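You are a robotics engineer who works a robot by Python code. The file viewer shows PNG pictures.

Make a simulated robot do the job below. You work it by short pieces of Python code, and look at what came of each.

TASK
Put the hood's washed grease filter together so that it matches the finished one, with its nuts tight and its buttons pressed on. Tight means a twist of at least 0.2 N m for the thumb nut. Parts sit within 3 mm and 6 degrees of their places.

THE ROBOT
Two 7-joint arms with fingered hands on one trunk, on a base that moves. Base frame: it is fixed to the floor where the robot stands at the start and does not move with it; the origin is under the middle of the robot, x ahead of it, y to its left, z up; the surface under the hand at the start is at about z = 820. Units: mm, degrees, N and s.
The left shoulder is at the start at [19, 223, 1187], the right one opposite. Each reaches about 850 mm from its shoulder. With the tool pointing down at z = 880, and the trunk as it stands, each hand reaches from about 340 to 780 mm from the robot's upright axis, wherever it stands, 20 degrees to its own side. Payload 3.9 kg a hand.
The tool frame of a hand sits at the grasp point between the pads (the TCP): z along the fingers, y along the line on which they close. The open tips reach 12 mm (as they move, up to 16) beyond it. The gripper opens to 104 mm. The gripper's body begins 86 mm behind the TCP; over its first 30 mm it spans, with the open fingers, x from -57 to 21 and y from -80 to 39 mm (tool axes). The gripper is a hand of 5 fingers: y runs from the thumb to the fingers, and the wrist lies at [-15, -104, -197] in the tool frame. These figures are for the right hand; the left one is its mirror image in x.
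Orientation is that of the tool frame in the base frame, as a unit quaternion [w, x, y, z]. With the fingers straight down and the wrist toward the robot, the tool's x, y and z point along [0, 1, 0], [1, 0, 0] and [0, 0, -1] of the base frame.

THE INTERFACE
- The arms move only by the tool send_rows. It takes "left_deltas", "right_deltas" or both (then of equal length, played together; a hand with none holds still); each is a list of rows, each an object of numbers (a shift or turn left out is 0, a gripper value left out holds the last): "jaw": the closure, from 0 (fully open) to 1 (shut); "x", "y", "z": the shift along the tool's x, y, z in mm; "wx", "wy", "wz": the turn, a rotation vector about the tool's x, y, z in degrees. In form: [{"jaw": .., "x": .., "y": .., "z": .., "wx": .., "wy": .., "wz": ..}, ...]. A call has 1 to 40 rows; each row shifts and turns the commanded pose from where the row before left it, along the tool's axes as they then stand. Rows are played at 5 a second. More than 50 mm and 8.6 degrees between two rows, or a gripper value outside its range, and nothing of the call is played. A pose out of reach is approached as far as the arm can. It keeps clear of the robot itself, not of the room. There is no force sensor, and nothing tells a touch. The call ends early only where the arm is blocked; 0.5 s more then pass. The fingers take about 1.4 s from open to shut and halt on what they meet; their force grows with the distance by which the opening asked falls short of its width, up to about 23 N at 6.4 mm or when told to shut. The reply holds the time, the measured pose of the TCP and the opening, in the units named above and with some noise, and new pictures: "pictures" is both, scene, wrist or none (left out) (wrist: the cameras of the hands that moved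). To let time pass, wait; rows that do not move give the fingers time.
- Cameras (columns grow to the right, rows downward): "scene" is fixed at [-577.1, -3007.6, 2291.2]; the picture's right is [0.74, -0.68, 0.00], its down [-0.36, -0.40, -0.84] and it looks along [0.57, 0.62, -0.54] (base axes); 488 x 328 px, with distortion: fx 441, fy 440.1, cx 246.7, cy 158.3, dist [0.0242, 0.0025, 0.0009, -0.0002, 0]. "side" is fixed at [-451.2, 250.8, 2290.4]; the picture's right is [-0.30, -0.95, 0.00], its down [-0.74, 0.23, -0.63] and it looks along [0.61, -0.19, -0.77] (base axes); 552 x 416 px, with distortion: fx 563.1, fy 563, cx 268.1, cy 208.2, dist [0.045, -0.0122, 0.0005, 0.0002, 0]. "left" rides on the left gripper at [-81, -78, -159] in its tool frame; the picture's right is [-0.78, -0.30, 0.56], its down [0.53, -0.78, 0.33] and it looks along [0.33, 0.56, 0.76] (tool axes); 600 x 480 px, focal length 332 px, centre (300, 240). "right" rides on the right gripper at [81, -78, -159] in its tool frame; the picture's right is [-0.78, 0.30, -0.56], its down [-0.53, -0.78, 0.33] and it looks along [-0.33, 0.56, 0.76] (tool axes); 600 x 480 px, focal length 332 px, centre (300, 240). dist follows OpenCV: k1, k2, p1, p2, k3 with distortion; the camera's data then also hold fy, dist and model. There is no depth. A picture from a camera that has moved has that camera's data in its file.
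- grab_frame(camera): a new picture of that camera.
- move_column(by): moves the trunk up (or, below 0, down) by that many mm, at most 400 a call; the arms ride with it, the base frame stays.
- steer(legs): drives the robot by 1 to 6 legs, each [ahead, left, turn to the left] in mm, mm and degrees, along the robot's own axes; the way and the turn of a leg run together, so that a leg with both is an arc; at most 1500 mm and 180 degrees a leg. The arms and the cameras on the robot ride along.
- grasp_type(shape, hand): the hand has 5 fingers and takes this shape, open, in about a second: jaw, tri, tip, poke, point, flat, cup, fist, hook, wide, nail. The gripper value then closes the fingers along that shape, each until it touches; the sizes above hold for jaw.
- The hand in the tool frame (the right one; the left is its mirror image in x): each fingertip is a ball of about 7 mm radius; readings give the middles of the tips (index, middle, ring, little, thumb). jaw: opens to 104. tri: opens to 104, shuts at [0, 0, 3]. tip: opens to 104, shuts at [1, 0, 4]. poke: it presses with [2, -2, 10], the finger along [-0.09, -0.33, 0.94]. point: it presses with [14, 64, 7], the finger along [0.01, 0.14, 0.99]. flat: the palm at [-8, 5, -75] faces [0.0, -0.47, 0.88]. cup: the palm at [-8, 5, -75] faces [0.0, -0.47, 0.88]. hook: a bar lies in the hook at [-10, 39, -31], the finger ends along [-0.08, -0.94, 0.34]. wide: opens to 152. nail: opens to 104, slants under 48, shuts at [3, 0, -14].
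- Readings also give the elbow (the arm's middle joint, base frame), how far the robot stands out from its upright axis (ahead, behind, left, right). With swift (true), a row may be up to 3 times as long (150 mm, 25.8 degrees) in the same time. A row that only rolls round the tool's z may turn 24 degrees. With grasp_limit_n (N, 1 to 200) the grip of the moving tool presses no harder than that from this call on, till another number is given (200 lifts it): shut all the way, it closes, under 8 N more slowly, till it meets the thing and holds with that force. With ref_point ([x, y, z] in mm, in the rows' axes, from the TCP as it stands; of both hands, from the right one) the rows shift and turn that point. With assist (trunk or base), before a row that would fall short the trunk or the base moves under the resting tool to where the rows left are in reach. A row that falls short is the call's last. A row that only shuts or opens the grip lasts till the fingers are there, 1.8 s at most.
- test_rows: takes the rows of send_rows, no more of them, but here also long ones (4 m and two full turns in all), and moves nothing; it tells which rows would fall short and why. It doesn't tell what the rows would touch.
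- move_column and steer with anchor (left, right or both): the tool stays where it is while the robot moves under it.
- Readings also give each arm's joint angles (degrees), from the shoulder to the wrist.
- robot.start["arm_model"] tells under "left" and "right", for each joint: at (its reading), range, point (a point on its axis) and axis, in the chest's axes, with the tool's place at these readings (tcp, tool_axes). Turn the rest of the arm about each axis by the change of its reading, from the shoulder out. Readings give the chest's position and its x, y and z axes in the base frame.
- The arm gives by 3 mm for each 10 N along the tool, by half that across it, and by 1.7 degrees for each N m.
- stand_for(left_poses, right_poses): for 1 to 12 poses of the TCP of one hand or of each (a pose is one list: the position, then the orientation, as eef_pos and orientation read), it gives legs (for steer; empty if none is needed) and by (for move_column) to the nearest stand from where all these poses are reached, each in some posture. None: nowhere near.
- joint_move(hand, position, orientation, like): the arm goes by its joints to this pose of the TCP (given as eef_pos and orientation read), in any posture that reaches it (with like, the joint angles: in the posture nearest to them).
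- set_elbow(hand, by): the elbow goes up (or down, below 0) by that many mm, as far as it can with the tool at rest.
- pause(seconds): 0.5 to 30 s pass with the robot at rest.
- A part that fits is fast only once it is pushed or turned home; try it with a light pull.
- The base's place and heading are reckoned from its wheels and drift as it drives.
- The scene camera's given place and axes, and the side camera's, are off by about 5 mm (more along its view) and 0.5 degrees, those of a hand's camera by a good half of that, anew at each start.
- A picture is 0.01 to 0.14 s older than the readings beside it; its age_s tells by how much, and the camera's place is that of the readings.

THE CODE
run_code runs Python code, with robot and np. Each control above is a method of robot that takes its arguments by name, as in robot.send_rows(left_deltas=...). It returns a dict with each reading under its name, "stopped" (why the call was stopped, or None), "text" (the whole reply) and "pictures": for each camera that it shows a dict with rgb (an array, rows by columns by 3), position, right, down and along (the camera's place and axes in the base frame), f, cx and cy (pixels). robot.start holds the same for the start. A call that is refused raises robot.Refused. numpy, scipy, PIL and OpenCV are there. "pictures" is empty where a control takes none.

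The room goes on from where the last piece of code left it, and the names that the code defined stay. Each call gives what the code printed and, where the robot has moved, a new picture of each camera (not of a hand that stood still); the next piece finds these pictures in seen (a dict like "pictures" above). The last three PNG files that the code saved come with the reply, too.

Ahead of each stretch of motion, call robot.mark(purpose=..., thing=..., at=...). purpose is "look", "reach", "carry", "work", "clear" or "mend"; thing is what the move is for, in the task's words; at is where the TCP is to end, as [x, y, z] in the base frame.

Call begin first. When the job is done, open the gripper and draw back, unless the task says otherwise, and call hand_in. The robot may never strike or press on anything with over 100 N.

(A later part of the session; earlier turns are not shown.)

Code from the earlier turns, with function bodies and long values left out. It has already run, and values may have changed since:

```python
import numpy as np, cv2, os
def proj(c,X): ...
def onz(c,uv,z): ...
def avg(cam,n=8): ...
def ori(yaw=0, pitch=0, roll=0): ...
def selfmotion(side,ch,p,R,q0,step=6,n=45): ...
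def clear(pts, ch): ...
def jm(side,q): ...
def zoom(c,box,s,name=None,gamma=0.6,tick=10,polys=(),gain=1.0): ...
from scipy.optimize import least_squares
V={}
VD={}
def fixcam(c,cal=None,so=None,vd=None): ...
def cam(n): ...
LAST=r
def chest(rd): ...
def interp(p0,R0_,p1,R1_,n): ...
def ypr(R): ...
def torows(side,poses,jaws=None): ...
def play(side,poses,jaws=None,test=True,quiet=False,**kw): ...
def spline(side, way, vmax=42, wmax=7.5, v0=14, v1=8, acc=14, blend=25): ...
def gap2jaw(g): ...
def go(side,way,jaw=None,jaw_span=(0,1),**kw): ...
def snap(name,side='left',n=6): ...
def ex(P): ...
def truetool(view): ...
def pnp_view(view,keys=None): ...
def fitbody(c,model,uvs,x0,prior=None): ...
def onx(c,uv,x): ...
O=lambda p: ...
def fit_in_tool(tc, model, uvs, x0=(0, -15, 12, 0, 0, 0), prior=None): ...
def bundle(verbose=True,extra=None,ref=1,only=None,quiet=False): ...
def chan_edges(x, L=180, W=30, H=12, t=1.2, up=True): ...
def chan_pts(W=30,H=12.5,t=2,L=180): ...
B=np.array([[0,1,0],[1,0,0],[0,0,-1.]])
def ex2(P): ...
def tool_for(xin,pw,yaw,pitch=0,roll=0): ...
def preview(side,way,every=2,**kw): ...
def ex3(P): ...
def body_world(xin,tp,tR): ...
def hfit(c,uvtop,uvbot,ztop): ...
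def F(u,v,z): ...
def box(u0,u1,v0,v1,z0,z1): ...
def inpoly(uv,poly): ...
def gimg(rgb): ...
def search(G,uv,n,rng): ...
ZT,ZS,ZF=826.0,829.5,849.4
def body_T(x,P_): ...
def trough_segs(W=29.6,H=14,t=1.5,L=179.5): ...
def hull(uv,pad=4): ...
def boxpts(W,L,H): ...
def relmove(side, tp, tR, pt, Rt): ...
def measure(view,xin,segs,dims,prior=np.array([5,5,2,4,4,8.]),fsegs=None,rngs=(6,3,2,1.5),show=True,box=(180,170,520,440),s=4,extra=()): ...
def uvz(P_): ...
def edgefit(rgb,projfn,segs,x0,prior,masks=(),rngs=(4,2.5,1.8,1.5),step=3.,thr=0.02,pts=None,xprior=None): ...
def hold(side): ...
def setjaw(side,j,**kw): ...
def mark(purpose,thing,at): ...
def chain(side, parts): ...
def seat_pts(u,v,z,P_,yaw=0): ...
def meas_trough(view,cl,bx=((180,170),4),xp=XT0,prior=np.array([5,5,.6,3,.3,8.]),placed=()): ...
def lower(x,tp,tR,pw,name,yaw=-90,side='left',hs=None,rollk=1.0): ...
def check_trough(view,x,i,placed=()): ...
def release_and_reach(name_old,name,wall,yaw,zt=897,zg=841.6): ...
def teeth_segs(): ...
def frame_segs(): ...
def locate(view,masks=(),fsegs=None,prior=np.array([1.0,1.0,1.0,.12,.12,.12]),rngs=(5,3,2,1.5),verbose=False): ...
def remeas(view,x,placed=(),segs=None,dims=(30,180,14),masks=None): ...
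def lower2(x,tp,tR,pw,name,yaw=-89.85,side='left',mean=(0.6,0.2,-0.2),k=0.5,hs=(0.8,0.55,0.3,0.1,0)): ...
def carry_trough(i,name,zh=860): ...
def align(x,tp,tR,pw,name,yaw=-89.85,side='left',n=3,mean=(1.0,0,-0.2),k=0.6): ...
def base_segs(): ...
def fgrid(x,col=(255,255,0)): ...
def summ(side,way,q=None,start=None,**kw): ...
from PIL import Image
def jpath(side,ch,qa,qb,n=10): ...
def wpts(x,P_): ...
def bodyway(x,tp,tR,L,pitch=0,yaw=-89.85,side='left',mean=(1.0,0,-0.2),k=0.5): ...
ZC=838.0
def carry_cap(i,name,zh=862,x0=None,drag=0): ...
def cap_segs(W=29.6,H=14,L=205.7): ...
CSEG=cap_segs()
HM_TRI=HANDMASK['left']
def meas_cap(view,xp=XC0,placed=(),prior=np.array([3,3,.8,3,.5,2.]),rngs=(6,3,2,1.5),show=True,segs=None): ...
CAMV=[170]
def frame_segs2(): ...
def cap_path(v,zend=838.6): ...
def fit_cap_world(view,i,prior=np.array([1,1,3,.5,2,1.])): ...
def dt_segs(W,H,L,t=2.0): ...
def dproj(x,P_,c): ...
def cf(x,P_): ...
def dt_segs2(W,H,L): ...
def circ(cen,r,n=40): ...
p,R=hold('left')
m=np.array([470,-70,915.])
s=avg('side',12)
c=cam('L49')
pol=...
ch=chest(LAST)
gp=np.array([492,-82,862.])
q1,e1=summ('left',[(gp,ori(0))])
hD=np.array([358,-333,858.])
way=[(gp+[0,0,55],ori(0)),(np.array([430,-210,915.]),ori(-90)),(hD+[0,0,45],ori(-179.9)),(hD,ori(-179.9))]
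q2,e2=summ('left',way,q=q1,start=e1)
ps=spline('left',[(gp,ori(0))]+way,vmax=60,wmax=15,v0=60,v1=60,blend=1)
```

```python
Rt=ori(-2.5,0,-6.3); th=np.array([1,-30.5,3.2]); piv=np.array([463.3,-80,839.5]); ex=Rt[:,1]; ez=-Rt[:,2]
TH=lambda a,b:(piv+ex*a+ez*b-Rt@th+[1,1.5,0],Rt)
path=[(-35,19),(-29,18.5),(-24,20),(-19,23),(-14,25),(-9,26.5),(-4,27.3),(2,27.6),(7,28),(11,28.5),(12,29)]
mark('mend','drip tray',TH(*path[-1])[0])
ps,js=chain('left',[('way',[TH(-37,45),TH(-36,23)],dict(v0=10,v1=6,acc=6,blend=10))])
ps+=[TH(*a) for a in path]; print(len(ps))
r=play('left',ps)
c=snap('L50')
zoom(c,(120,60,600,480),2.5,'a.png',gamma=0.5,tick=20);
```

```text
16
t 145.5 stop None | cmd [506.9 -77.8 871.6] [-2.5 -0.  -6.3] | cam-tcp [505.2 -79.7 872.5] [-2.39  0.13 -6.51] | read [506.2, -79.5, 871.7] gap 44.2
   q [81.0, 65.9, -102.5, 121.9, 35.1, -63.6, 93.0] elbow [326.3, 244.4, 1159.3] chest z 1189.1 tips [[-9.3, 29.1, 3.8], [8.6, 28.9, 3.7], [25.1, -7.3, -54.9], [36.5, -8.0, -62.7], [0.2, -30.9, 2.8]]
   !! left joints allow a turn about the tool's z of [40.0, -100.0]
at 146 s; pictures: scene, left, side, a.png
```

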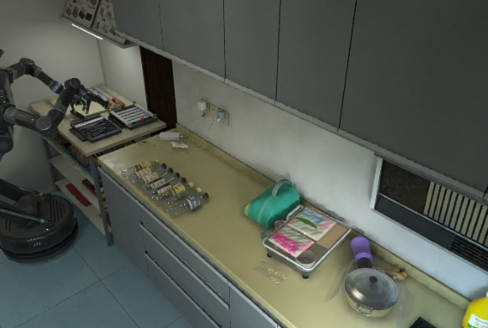

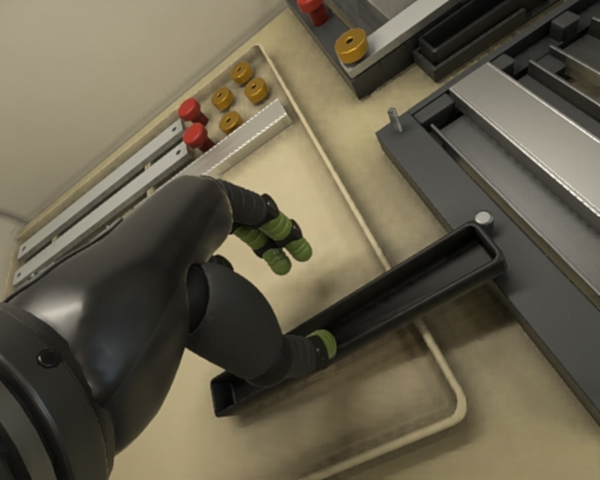

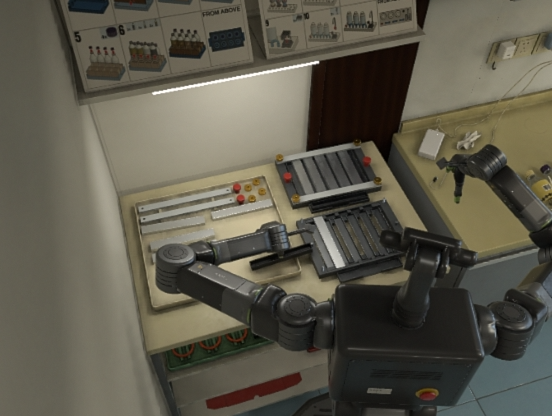

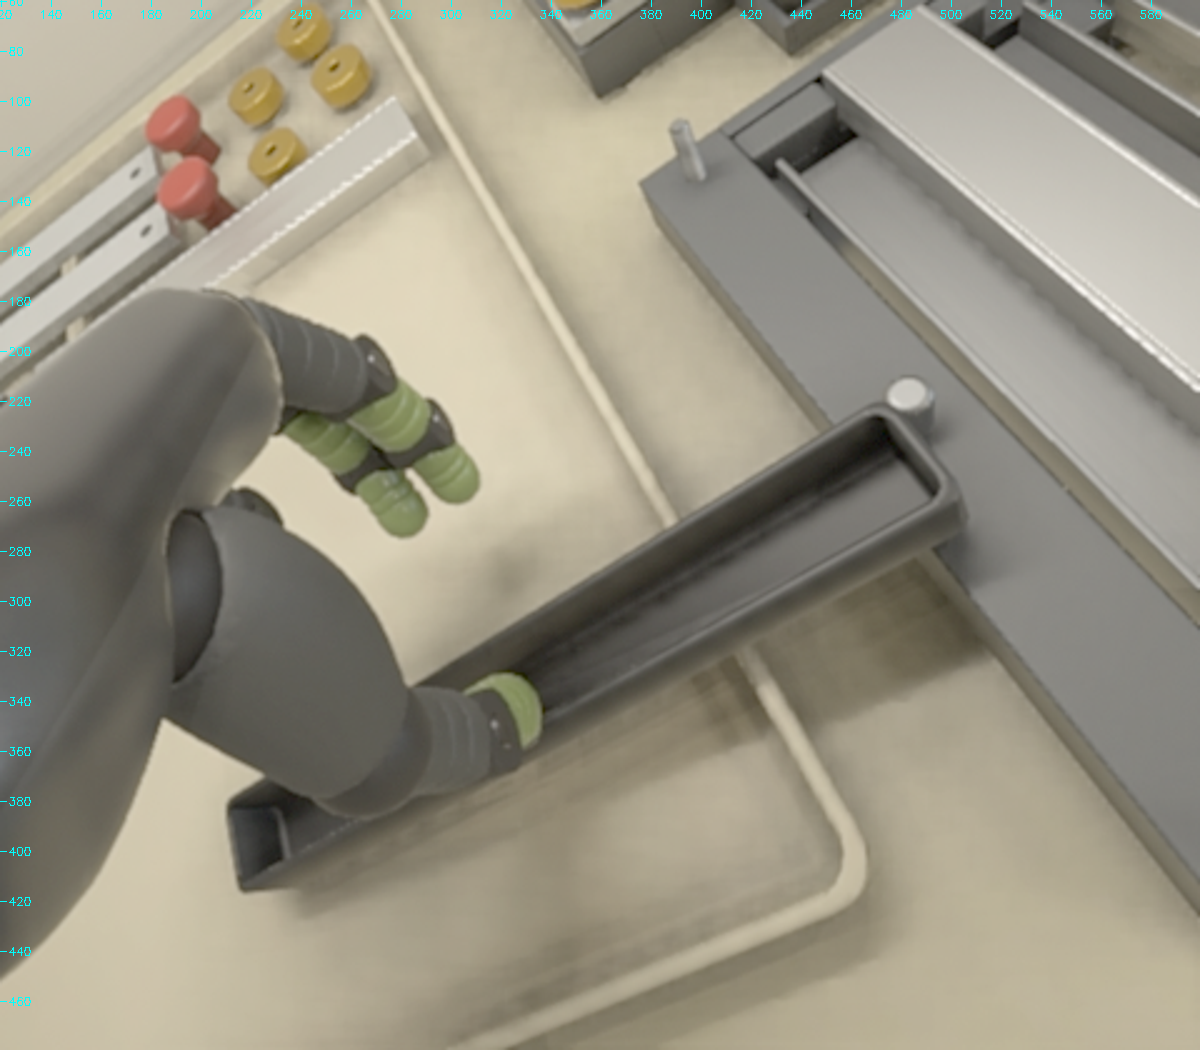

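```python
c=cam('L50')
HM_44=np.array([(0,290),(60,255),(120,218),(168,180),(200,172),(225,178),(272,192),(290,215),(302,224),(315,248),(312,262),(294,266),(288,278),(270,278),(268,290),(284,331),(305,333),(322,325),(340,340),(330,368),(290,380),(270,390),(250,388),(228,372),(186,350),(165,402),(120,455),(112,480),(0,480)],np.float32)
def dt_segs3(W,H,L,t=2.):
    l=L/2
    return [([W/2,-l+6,H],[W/2,l-6,H]),([-W/2,-l+6,0],[-W/2,l-6,0]),([-W/2+5,-l,H],[W/2-5,-l,H]),([-W/2+5,l,H],[W/2-5,l,H]),([-W/2+t,-l+8,H],[-W/2+t,l-8,H]),([-W/2,l-2,3],[-W/2,l-2,H-3])]
U=dt_segs3(25,22,198)
def w6(x,P_): return (np.array(P_,float)@B)@ori(x[3],x[4],x[5]).T+x[:3]
f=lambda x,P_:proj(c,w6(x,np.array(P_,float)*[x[6]/25,x[8]/198,x[7]/22]))
for nm,uv,z in [('RF',(473,219),871.8),('RN',(501,258),871.8),('LF',(210,380),850.3),('LN',(216,416),850.3)]: print(nm,onz(c,uv,z).round(1))
x0=np.array([484,-80,839.6,-1.5,0,-6.3,25,22,198.])
x,info=edgefit(c['rgb'],f,U,x0,np.array([8,4,.5,3,.3,.3,1,1,2.]),[HM_44],step=2,rngs=(8,5,3,2,1.5)); print(x.round(2),info); XD=x.copy()
zoom(c,(190,190,530,440),3.5,'a.png',gamma=0.5,tick=20,polys=[(w6(x,np.array(s_,float)*[x[6]/25,x[8]/198,x[7]/22]),(255,0,0)) for s_ in U]);
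```

```text
RF [ 494.1 -179.5  871.8]
RN [ 469.7 -177.5  871.8]
LF [496.7  17.7 850.3]
LN [472.8  18.2 850.3]
[ 4.8429e+02 -7.9750e+01  8.3969e+02 -1.5000e+00 -1.9000e-01 -6.4500e+00
  2.7190e+01  1.6990e+01  2.0286e+02] [(44, -0.01), (62, -0.15), (7, -0.05), (7, 0.04), (48, 0.16), (8, 0.0)]
at 146 s; pictures: a.png
```

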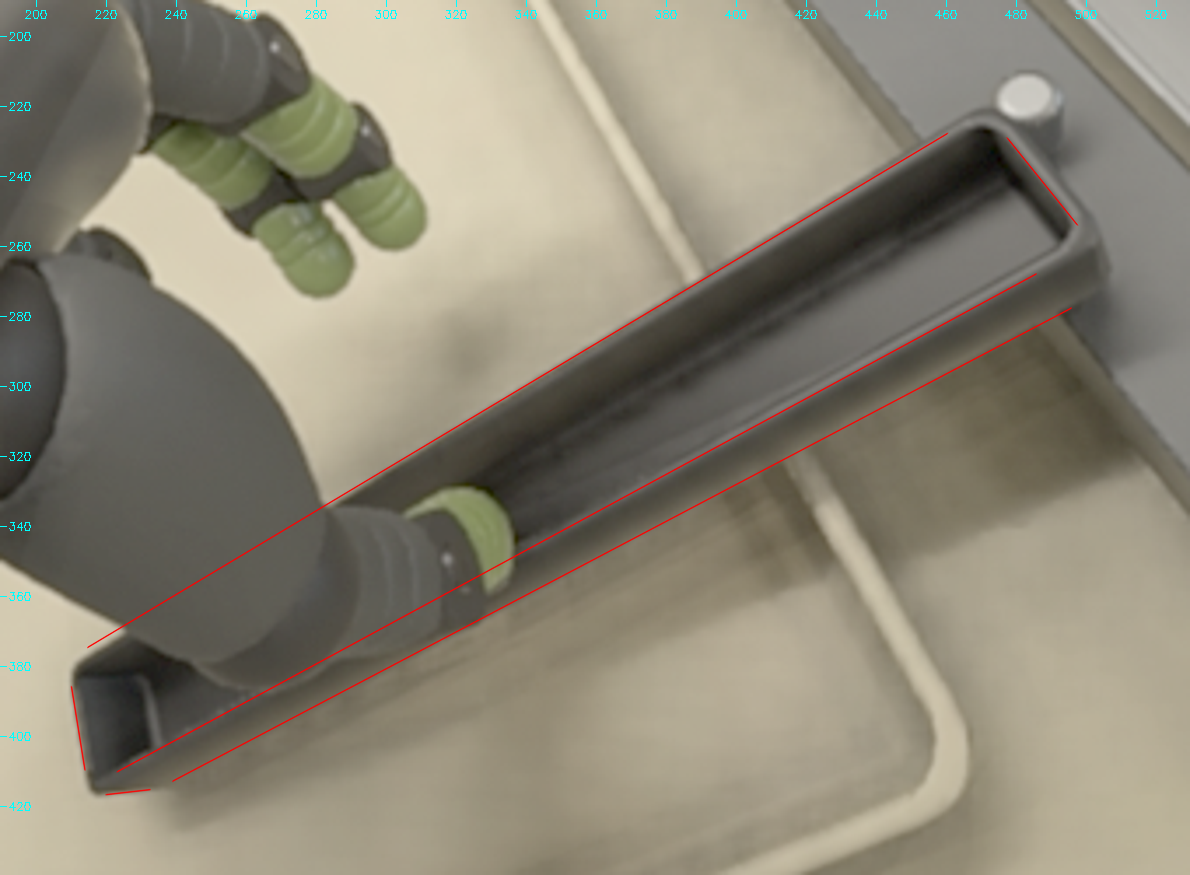

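```python
Rg=ori(-0.9,-2,-6.4); g=np.array([500.9,-80.0,857.2]); mark('mend','drip tray',g-[4,0,0])
p,R=hold('left')
ps=interp(p,R,g+[0,-1,13],Rg,3)+[(g+[0,-0.7,8],Rg),(g+[0,-0.3,3],Rg),(g,Rg)]
j13=gap2jaw(13); js=[gap2jaw(32),gap2jaw(20),j13,j13,j13,j13]
r=play('left',ps,js)
c=snap('L51')
zoom(c,(190,190,530,440),3.5,'a.png',gamma=0.5,tick=20);
```

```text
t 147.3 stop None | cmd [500.9 -80.  857.2] [-0.9 -2.  -6.4] | cam-tcp [502.5 -83.  869.8] [-0.95 -3.16 -6.98] | read [501.8, -82.7, 868.2] gap 13.2
   q [78.3, 65.3, -102.2, 123.6, 28.4, -65.6, 98.4] elbow [325.5, 242.9, 1148.3] chest z 1189.4 tips [[-8.0, 6.6, 0.9], [9.0, 7.7, 1.3], [25.7, -7.2, -57.2], [36.0, -8.1, -62.1], [-0.1, -10.7, 1.3]]
   !! left joints allow a turn about the tool's z of [50.0, -100.0]
at 147 s; pictures: scene, left, side, a.png
```

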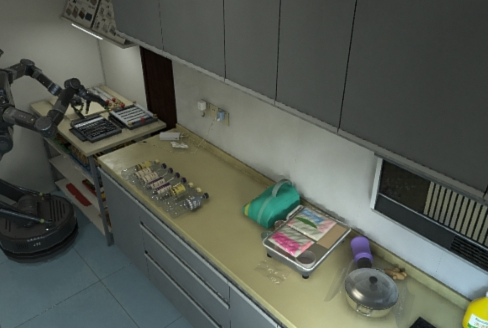

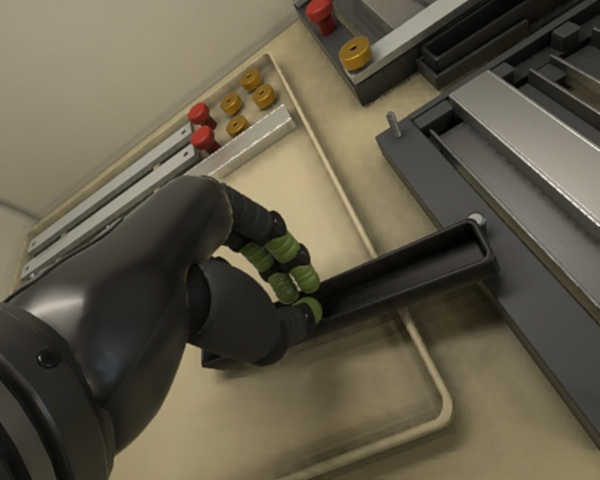

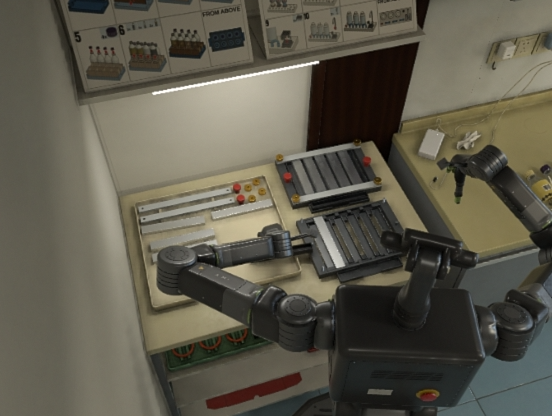

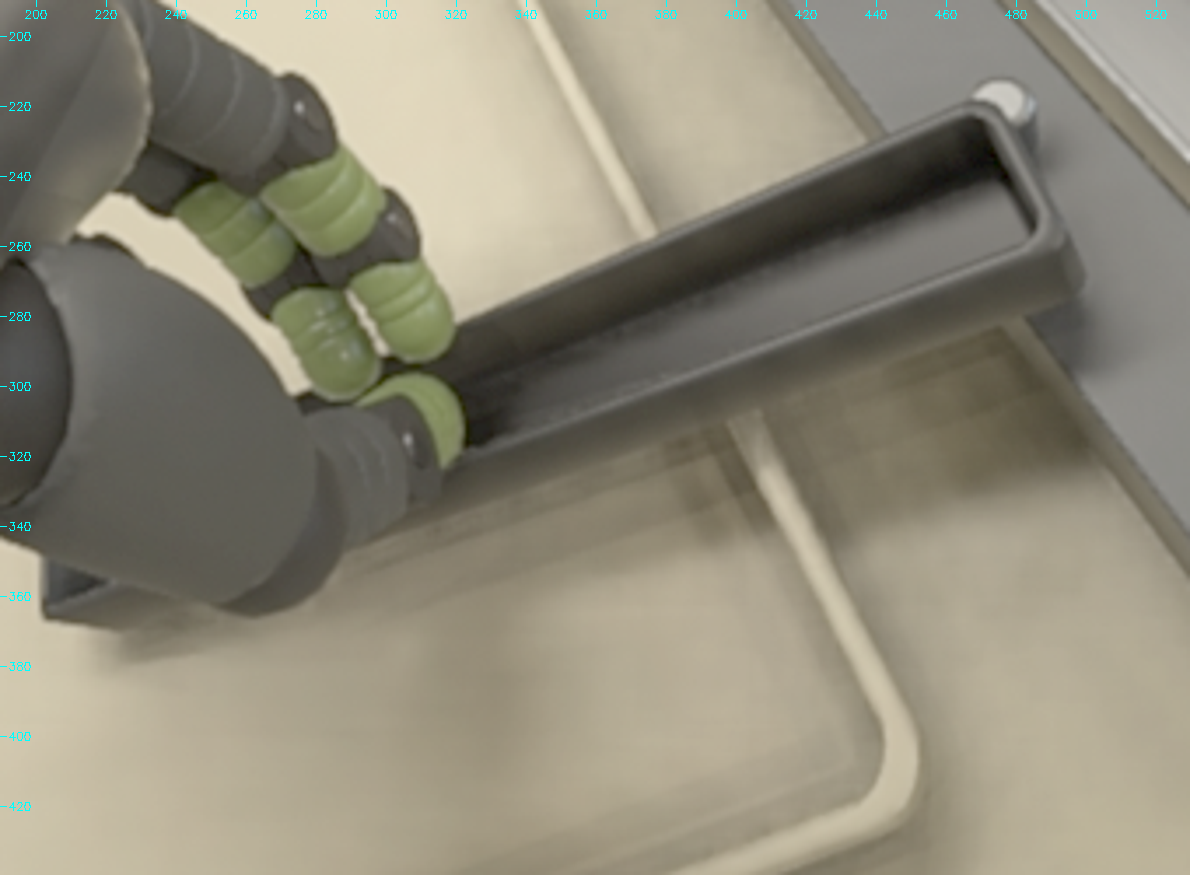

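```python
p,R=hold('left'); mark('mend','drip tray',p+[0,0,21])
r=play('left',[(p+[0,0,9],R),(p+[0,0,17],R),(p+[0,0,21],R)])
c=snap('L52')
zoom(c,(190,190,530,440),3.5,'a.png',gamma=0.5,tick=20)
s=avg('side',12); zoom(s,(220,200,360,310),7,'b.png',gamma=0.6,tick=10);
```

```text
t 148.4 stop None | cmd [500.9 -80.  878.2] [-0.9 -2.  -6.4] | cam-tcp [499.7 -82.1 877.3] [-0.9  -2.12 -6.43] | read [500.1, -81.4, 876.3] gap 11.8
   q [79.6, 65.9, -101.3, 124.8, 31.4, -67.3, 96.6] elbow [325.8, 242.5, 1153.4] chest z 1190.6 tips [[-8.8, 13.5, 3.7], [8.8, 14.4, 3.5], [25.0, -6.9, -55.2], [36.0, -8.1, -62.1], [-0.4, -15.0, 3.9]]
   !! left joints allow a turn about the tool's z of [50.0, -100.0]
at 148 s; pictures: scene, left, side, a.png, b.png
```

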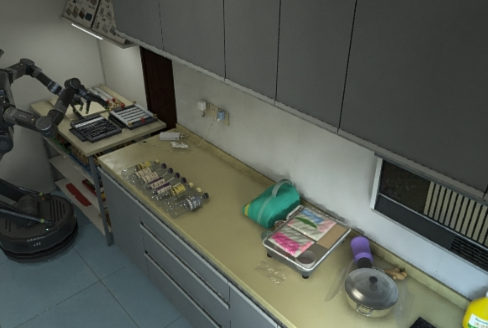

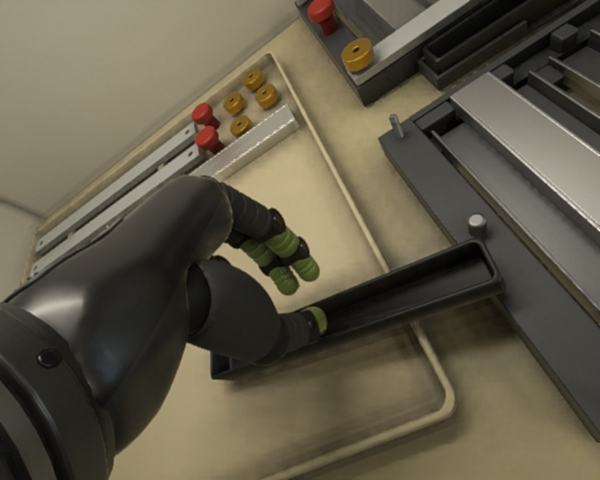

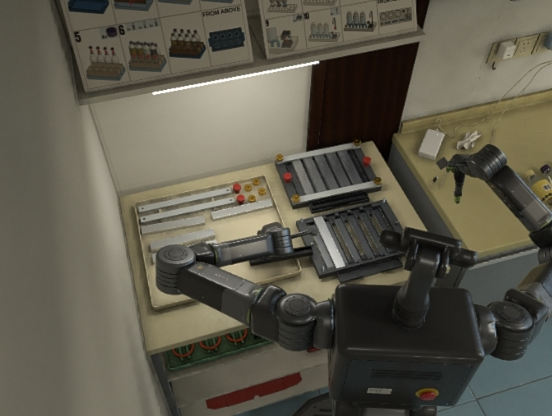

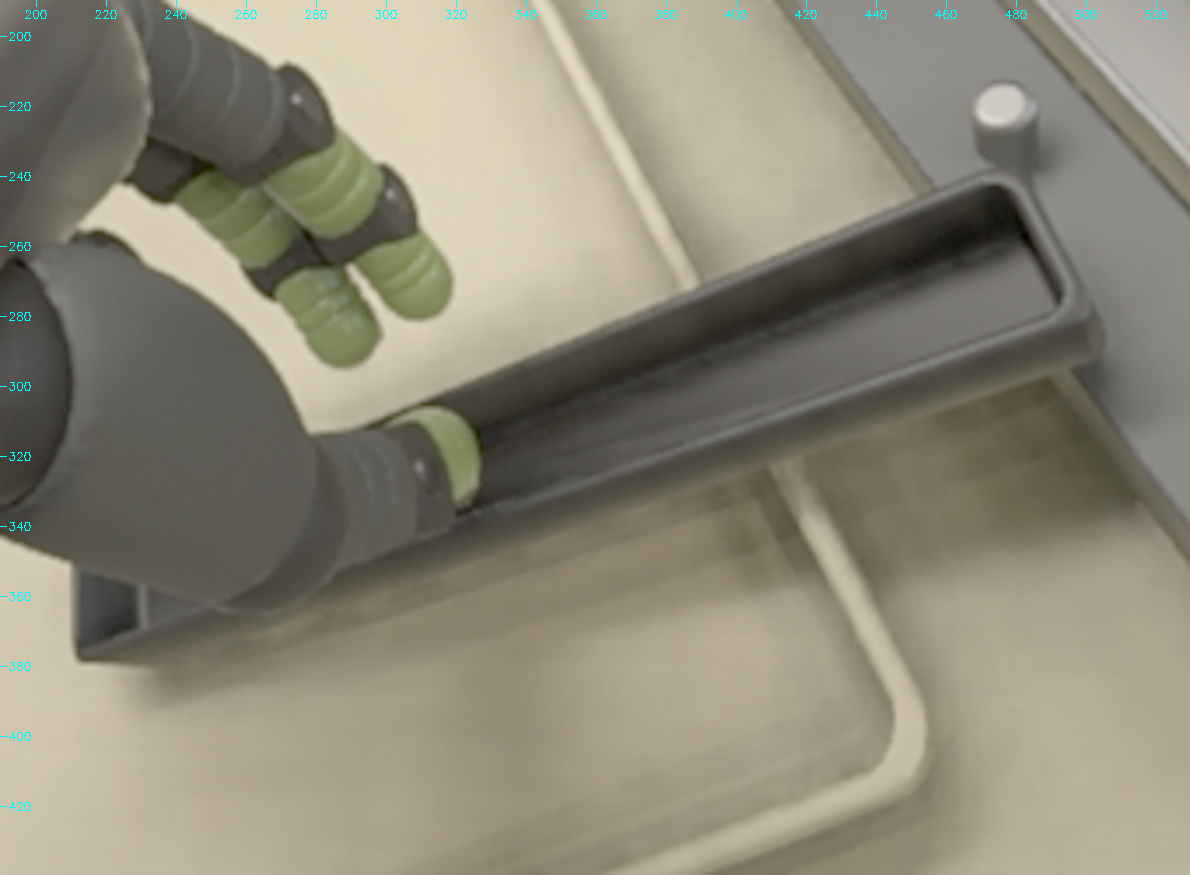

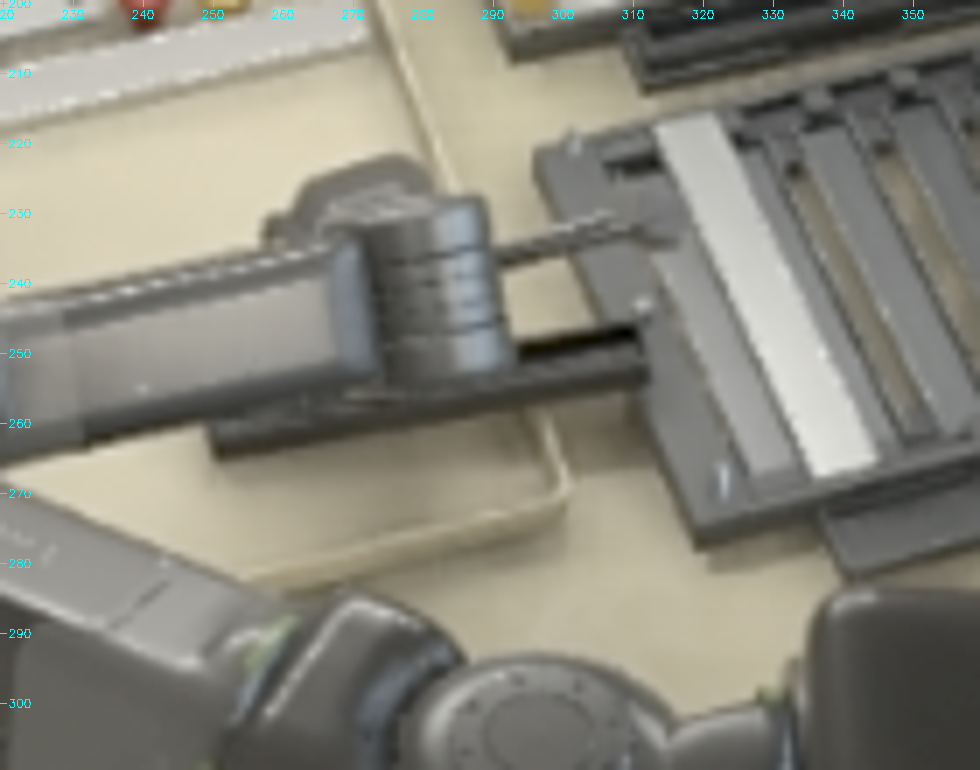

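```python
import matplotlib; matplotlib.use('Agg'); import matplotlib.pyplot as plt
fig,ax=plt.subplots(figsize=(13,7))
for n in ['L0','L45','L33','L34','L39','L41']:
    c=cam(n); xs=np.arange(535,625,0.25); prof=[]
    for y in np.arange(100,135,2.):
        uv=proj(c,np.c_[xs+(y-185)*0.0157,np.full(len(xs),y),np.full(len(xs),828.5)]).astype(np.float32)
        prof.append(cv2.remap(c['rgb'].astype(np.float32).mean(2),uv[:,0][None],uv[:,1][None],cv2.INTER_CUBIC)[0])
    pr=np.mean(prof,0); ax.plot(xs,pr,label=n)
    g_=np.gradient(pr); i0=np.argmin(np.where(xs<565,g_,0)); i1=np.argmax(np.where((xs>575)&(xs<612),g_,0))
    print(n,c['position'].round(),xs[i0],xs[i1])
ax.legend(); ax.grid(); ax.set_xticks(np.arange(535,626,5)); fig.savefig('a.png')
```

```text
Traceback (most recent call last):
  File "code115", line 1, in <module>
    import matplotlib; matplotlib.use('Agg'); import matplotlib.pyplot as plt
    ^^^^^^^^^^^^^^^^^
ModuleNotFoundError: No module named 'matplotlib'
at 148 s; pictures: none, as the robot has not moved
```

```python
rows_=[]; strips=[]
for n in ['L0','L45','L33','L34','L39','L41']:
    c=cam(n); xs=np.arange(535,645,0.125); prof=[]
    for y in np.arange(100,135,1.):
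        uv=proj(c,np.c_[xs+(y-185)*0.0157,np.full(len(xs),y),np.full(len(xs),828.5)]).astype(np.float32)
        prof.append(cv2.remap(c['rgb'].astype(np.float32).mean(2),uv[:,0][None],uv[:,1][None],cv2.INTER_CUBIC)[0])
    pr=np.mean(prof,0); g_=np.gradient(pr); i0=np.argmin(np.where(xs<565,g_,0)); i1=np.argmax(np.where((xs>575)&(xs<622),g_,0))
    cp=c['position']; rows_.append((xs[i0],xs[i1],cp[0],cp[2])); print(n,cp.round(),xs[i0],xs[i1])
    st_=np.repeat((255*(pr/255)**0.5).astype(np.uint8)[None],70,0); st_=np.dstack([st_]*3).copy(); cv2.putText(st_,n,(5,50),0,0.6,(255,0,0),1)
    for X in range(540,645,5): cv2.line(st_,(int((X-535)*8),0),(int((X-535)*8),8),(0,255,255),1); cv2.putText(st_,str(X),(int((X-535)*8)-12,20),0,0.35,(0,255,255),1)
    strips.append(st_)
Image.fromarray(np.vstack(strips)).save('a.png')
R_=np.array(rows_)
f=lambda y:(R_[:,2]+(R_[:,0]+y[0]-R_[:,2])*(R_[:,3]-828.5)/(R_[:,3]-828.5-y[1]))-R_[:,1]
s=least_squares(f,[25,22]); print(s.x,s.fun)
```

```text
L0 [ 481.  132. 1288.] 546.625 590.125
L45 [ 477.  104. 1035.] 548.0 596.625
L33 [ 400.   64. 1047.] 547.75 601.0
L34 [ 404.  131. 1003.] 549.125 605.5
L39 [ 377.  121. 1023.] 547.875 604.125
L41 [ 378.  121. 1007.] 548.25 605.875
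[40.52022877 13.58699437] [ 0.26654217 -0.23563512 -0.25038187 -0.1605458   0.07730969  0.31000893]
at 148 s; pictures: a.png
```

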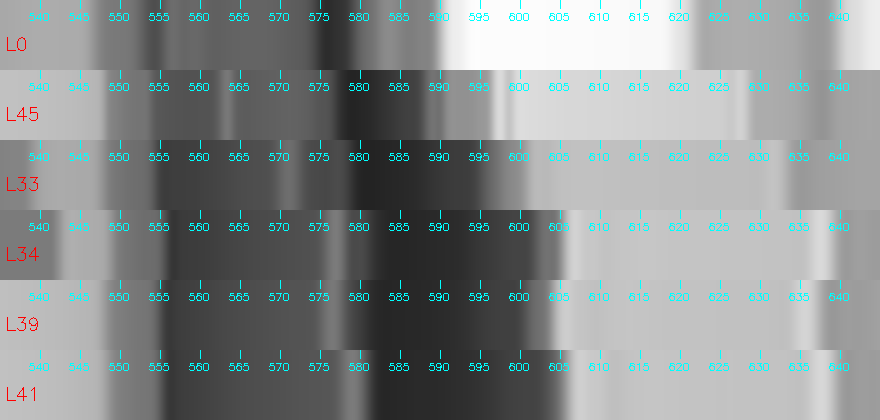

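```python
DW,DH,DL=25.1,20.5,199.
def dsil(W=DW,H=DH,L=DL):
    l=L/2
    return [([W/2,-l+6,H-0.3],[W/2,l-6,H-0.3]),([-W/2,-l+6,0.8],[-W/2,l-6,0.8]),([-W/2+5,l,H-0.3],[W/2-5,l,H-0.3]),([-W/2+5,-l+2,H-0.3],[W/2-5,-l+2,H-0.3])]
def drim(W=DW,H=DH,L=DL): return np.array([[W/2,-L/2,H],[W/2,L/2,H],[-W/2,L/2,H],[-W/2,-L/2,H],[W/2,-L/2,H]])
ims=[]
for n,x0,m in (('L50',[484,-80,839.6,-1.2,0,-6.3],HM_44),('L52',[496,-80,839.6,-8.5,0,-6.3],HM_TRI)):
    c=cam(n)
    x,info=edgefit(c['rgb'],lambda x,P_:proj(c,w6(x,P_)),dsil(),np.array(x0,float),np.array([8,4,.5,3,.3,.3]),[m],step=2,rngs=(6,4,3,2,1.5)); print(n,x.round(2),info,'far wall',w6(x,[[DW/2-1,0,DH]]).round(1))
    ims.append(zoom(c,(190,200,530,430),3.3,None,gamma=0.5,tick=20,polys=[(w6(x,s_),(255,0,0)) for s_ in dsil()]+[(w6(x,drim()),(0,255,255))]))
XD=x.copy(); Image.fromarray(np.vstack(ims)).save('a.png')
CAMV[0]=uvz(cam('L52')['position'])[1]
zoom(cam('L52'),(360,20,600,380),3,'c.png',gamma=0.5,tick=20,polys=pol+[(np.array([[497.1,-187,863.4]]),(255,0,0)),(np.array([[594.9,-187.1,870.8]]),(255,0,0))]);
```

```text
L50 [ 4.8347e+02 -8.0030e+01  8.3972e+02 -9.0000e-01  3.1000e-01 -7.1200e+00] [(63, -0.13), (67, 0.09), (7, -0.03), (5, -0.02)] far wall [[495.2 -77.7 860. ]]
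L52 [ 4.9377e+02 -8.3610e+01  8.4002e+02 -9.6300e+00  3.0000e-02 -6.1500e+00] [(4, -0.76), (50, 0.02), (2, 0.05), (7, 0.06)] far wall [[505.5 -83.4 860.4]]
at 148 s; pictures: a.png, c.png
```

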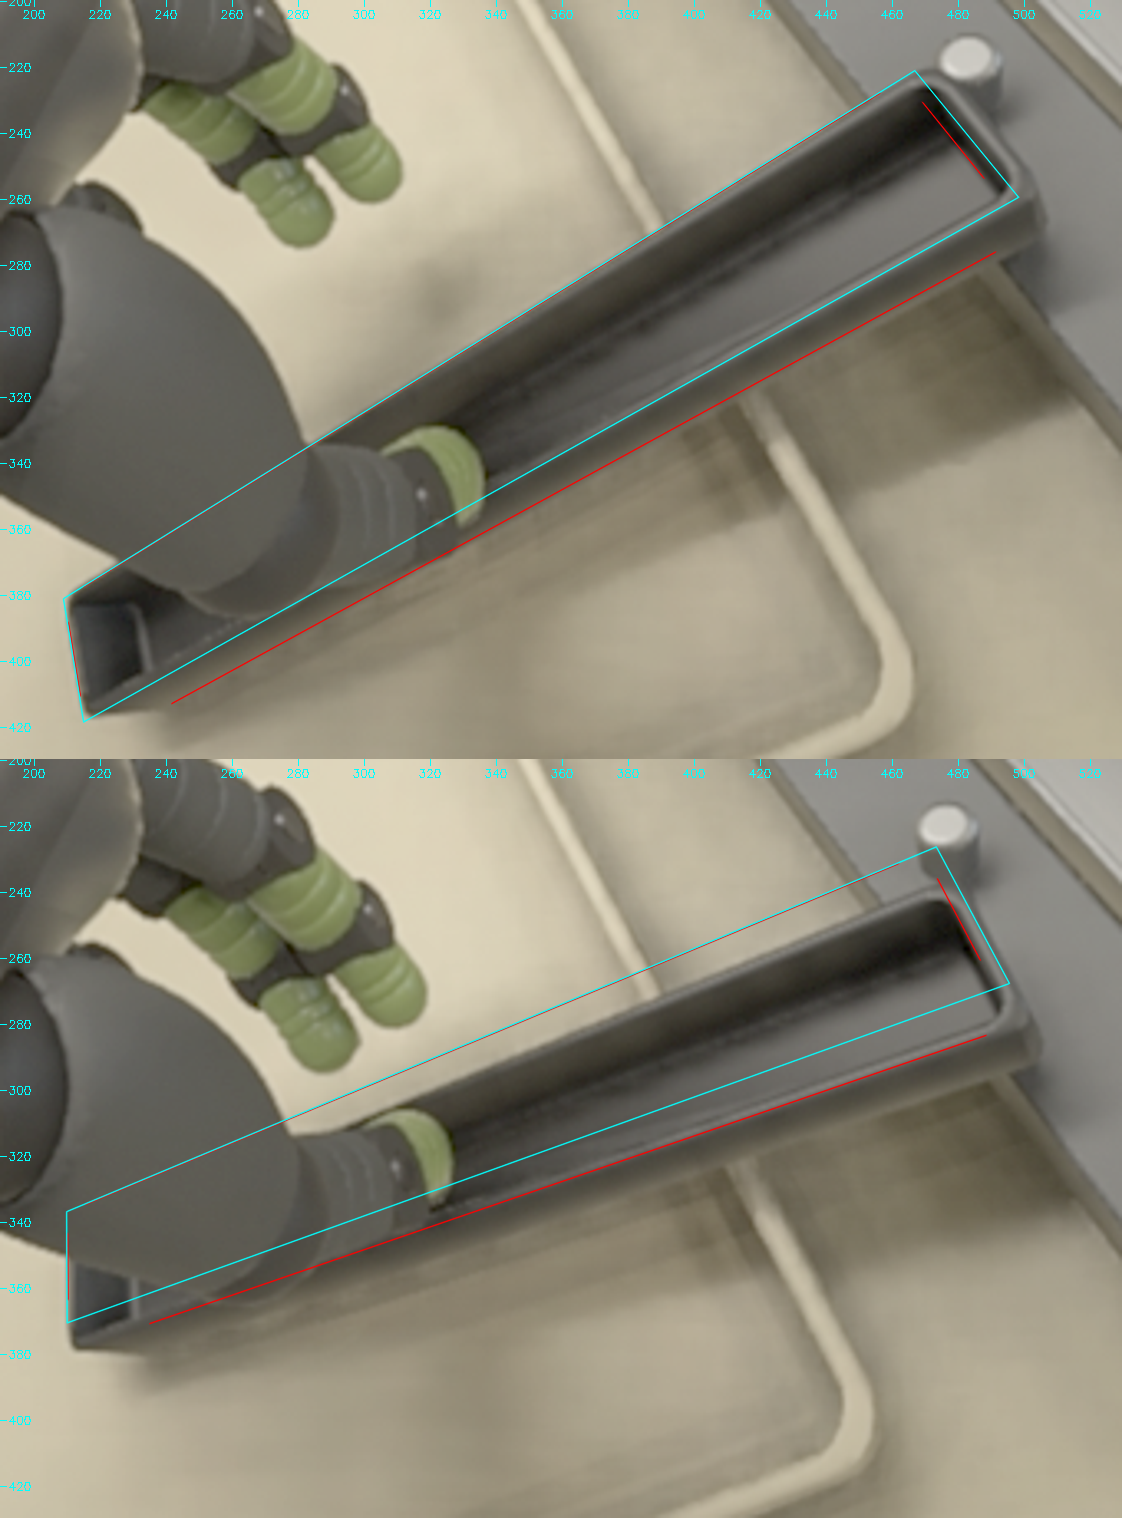

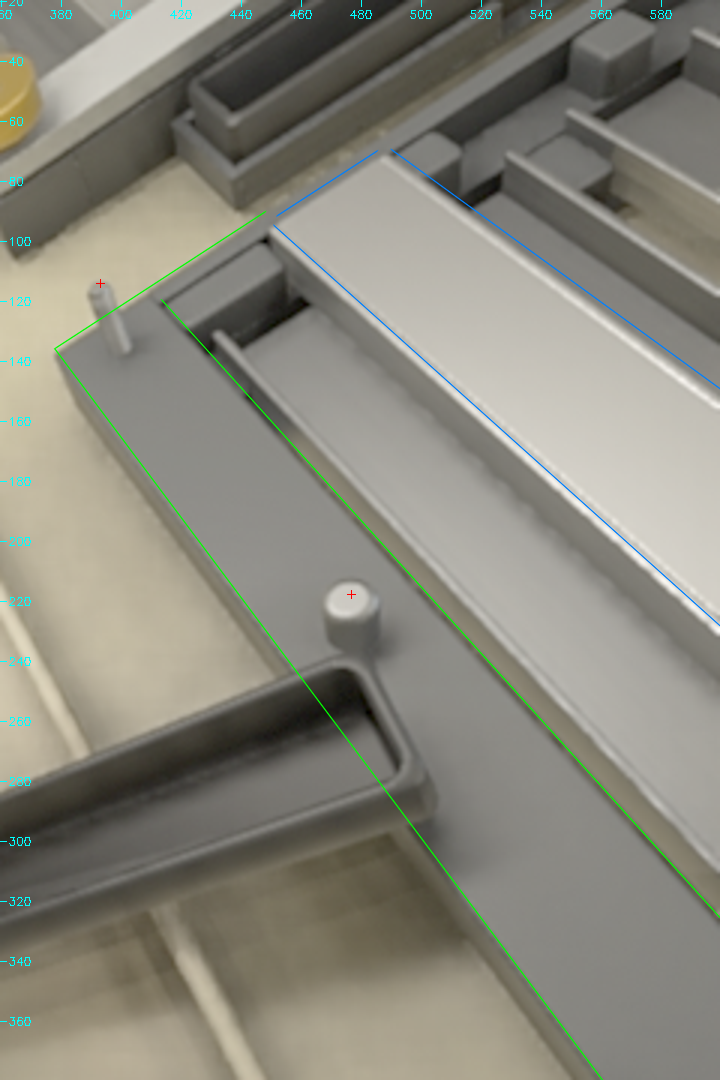

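```python
c=cam('L52'); CAMV[0]=uvz(c['position'])[1]
def fs3():
    return [(F(-109,159.4,ZF),F(109,159.4,ZF))][:0]+[(F(-106,159.4,826),F(106,159.4,826)),(F(-88,131.8,ZF),F(88,131.8,ZF)),(F(109.2,100,ZF),F(109.2,157,ZF))]+[tuple(seat_pts(0.1,87.4,ZC,s_)) for s_ in (CSEG[0],CSEG[3])]
VD['L52']=np.zeros(6)
pts=([[497.1,-187,863.4],[594.9,-187.1,870.8],F(109.2,159.4,ZF)],[(476,220.5),(392.5,116),(377.5,137.5)])
vd,info=edgefit(V['L52']['rgb'],lambda x,P_:proj(fixcam(V['L52'],vd=x),P_),fs3(),np.zeros(6),np.array([1.5,1.5,1.5,.3,.3,.3]),[HM_TRI,np.array([(400,260),(480,230),(510,290),(400,340)],np.float32)],rngs=(2,1.5),pts=pts); print(vd.round(2),info)
VD['L52']=vd; c=cam('L52'); tp,tR=truetool('L52'); print(tp.round(1),ypr(tR).round(2))
x,info=edgefit(c['rgb'],lambda x,P_:proj(c,w6(x,P_)),dsil()[:1]+dsil()[2:3]+[([-DW/2+2,-90,DH],[-DW/2+2,90,DH]),([-DW/2,DL/2-1,3],[-DW/2,DL/2-1,DH-3])],np.array([488,-82,839.8,-11,0,-6.3]),np.array([8,4,.5,3,.3,.3]),[HM_TRI],step=2,rngs=(3,2,1.5),
  pts=([[DW/2-1,-DL/2+1,DH],[-DW/2+1,-DL/2+1,DH],[-DW/2+.7,DL/2-.7,DH]],[(477,240),(497.5,280),(212,378)])); print(x.round(2),info,'far wall',w6(x,[[DW/2-1,0,DH]]).round(1)); XD=x.copy()
print('far wall in tool',((w6(x,[[DW/2-1,0,DH]])-tp)@tR).round(1))
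zoom(c,(190,200,530,430),3.5,'a.png',gamma=0.5,tick=20,polys=[(w6(x,dsil()[1]),(255,0,0)),(w6(x,drim()),(0,255,255))]);
```

```text
[-1.79 -2.18 -1.21  0.16 -0.29 -0.19] [(53, -0.13), (50, 0.24), (19, -0.4), (31, -0.02), (8, -0.5), [0.4, -0.4, 0.3, 0.5, -0.0, 0.1]]
[500.4 -82.4 879.4] [-1.09 -1.8  -6.5 ]
[487.39 -82.12 843.27 -10.73  -0.9   -7.44] [(26, -0.15), (5, 0.02), (48, 0.48), (7, -0.02), [0.1, 1.4, 0.2, 2.8, -1.4, -0.3]] far wall [[498.9 -81.6 863.8]]
far wall in tool [[ 2.6 -2.  15.4]]
at 148 s; pictures: a.png
```

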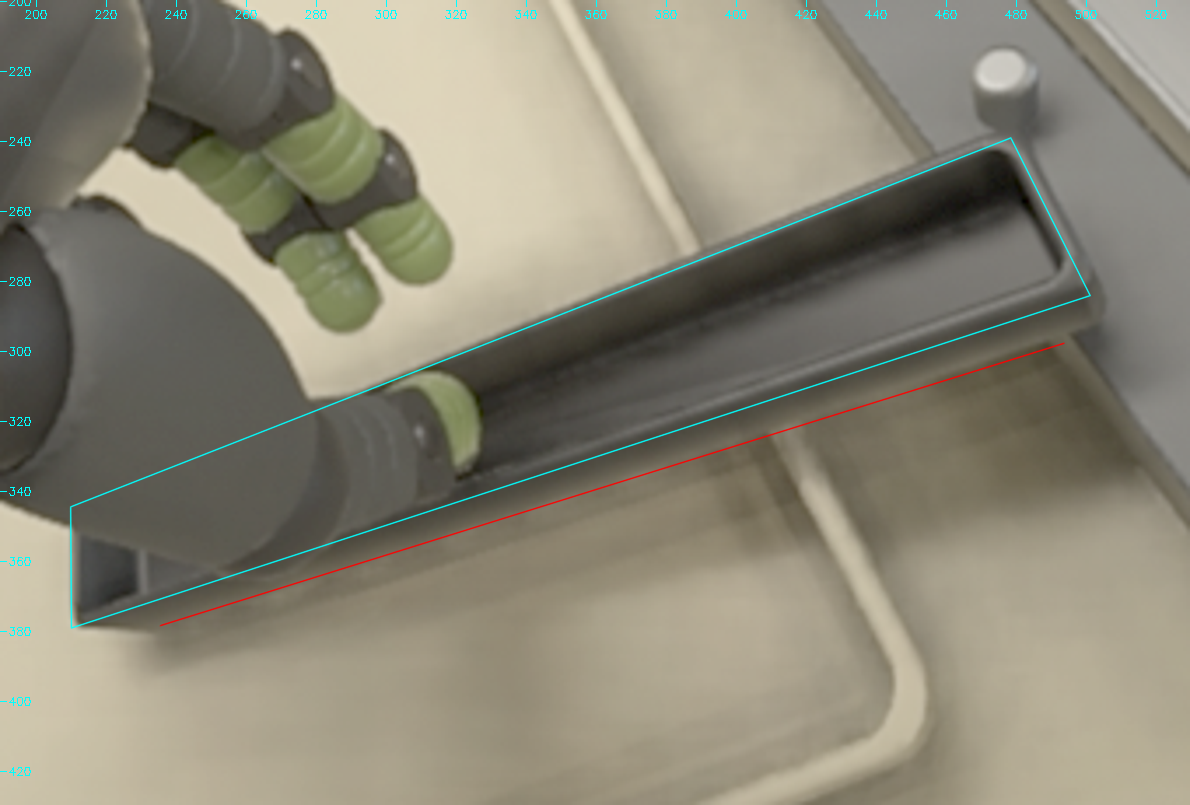

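```python
res=[]; strips=[]
for n in ['L0','L1','L2','L10','L14','L27','L38','L48','L49','L52']:
    c=cam(n); ys=np.arange(-175,-95,0.125); prof=[]
    for x_ in np.arange(600,660,2.):
        uv=proj(c,np.c_[np.full(len(ys),x_),ys-(x_-630)*0.018,np.full(len(ys),846.)]).astype(np.float32)
        prof.append(cv2.remap(c['rgb'].astype(np.float32).mean(2),uv[:,0][None],uv[:,1][None],cv2.INTER_CUBIC)[0])
    pr=np.mean(prof,0); st_=np.repeat(np.clip(pr*1.2,0,255).astype(np.uint8)[None],60,0); st_=np.dstack([st_]*3).copy(); cv2.putText(st_,n+str(c['position'].round().astype(int)),(5,50),0,0.5,(255,0,0),1)
    for X in range(-170,-95,5): cv2.line(st_,(int((X+175)*8),0),(int((X+175)*8),8),(0,255,255),1); cv2.putText(st_,str(X),(int((X+175)*8)-16,20),0,0.33,(0,255,255),1)
    strips.append(st_)
Image.fromarray(np.vstack(strips)).resize((1280,1200)).save('a.png')
```

```text
at 148 s; pictures: a.png
```

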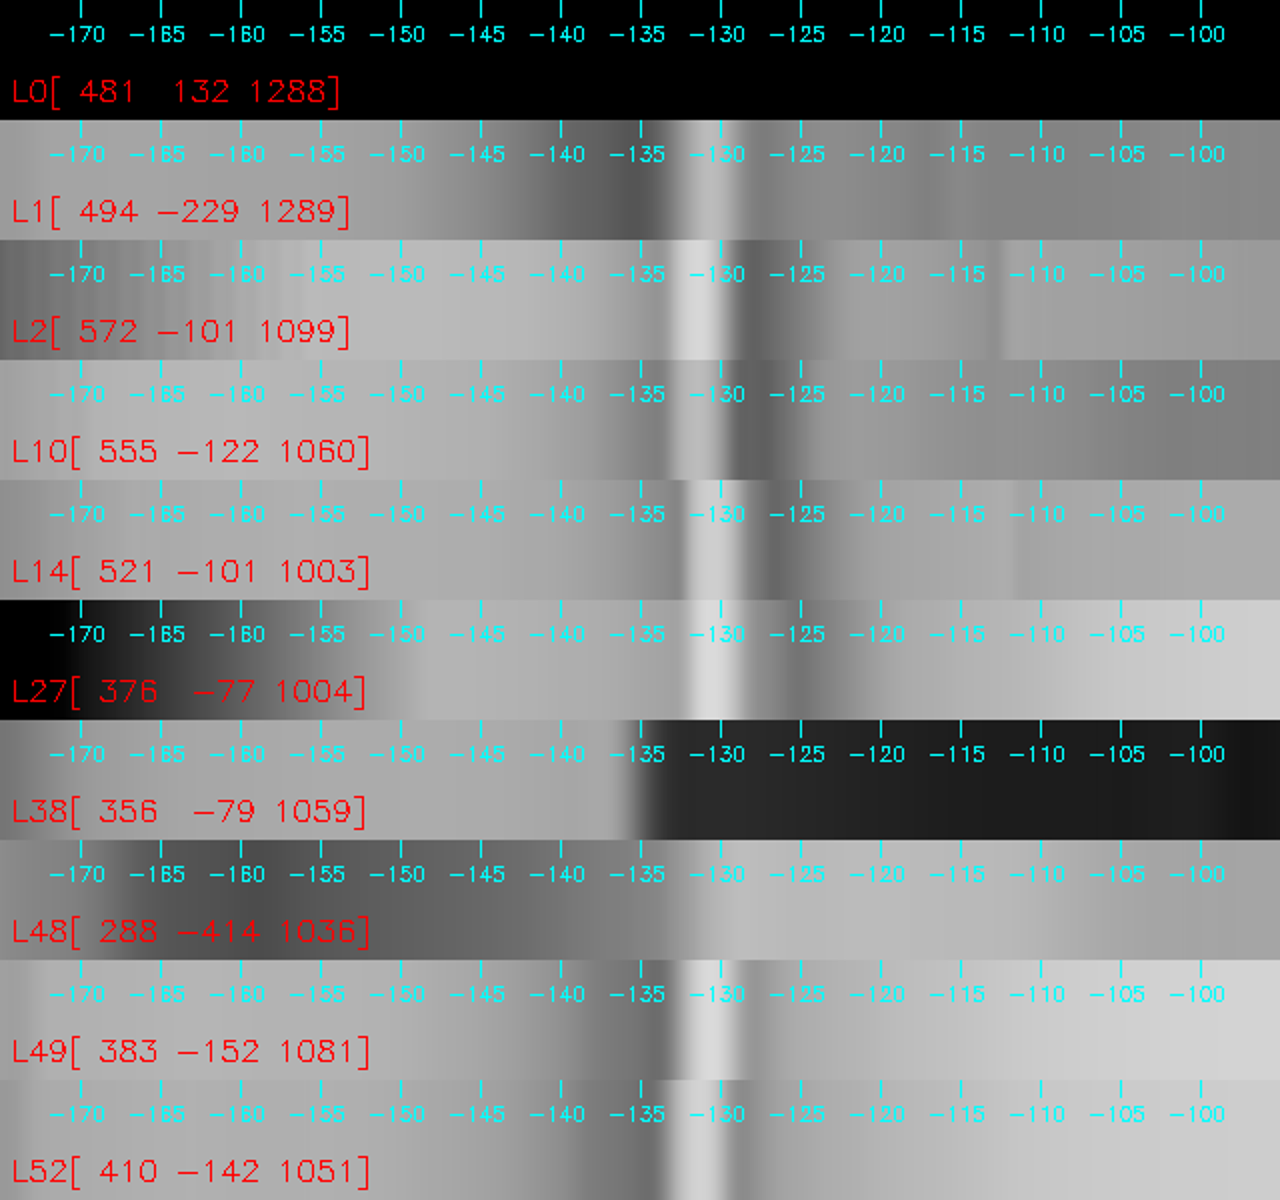

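```python
Rg=ori(-10.6,0,-7.3); g=np.array([487.9,-77.5,859.4]); mark('mend','drip tray',g)
p,R=hold('left'); up=-Rg[:,2]
ps=interp(p,R,g+up*19,Rg,4)+[(g+up*14,Rg),(g+up*7,Rg),(g+up*2,Rg),(g,Rg)]
j=gap2jaw(40); js=[gap2jaw(28),j]+[j]*6
r=play('left',ps,js)
c=snap('L53')
zoom(c,(180,170,520,420),3.5,'a.png',gamma=0.5,tick=20);
```

```text
t 150.4 stop None | cmd [487.9 -77.5 859.4] [-10.6  -0.   -7.3] | cam-tcp [487.2 -79.7 860.5] [-10.46  -0.28  -7.33] | read [486.8, -79.3, 859.3] gap 35.4
   q [81.4, 69.1, -106.2, 124.3, 32.3, -56.0, 88.8] elbow [313.5, 256.1, 1154.6] chest z 1186.6 tips [[-9.7, 26.8, 4.0], [8.8, 27.1, 4.0], [25.0, -6.9, -55.2], [36.0, -8.1, -62.1], [-0.2, -27.9, 3.7]]
   !! left joints allow a turn about the tool's z of [30.0, -110.0]
at 150 s; pictures: scene, left, side, a.png
```

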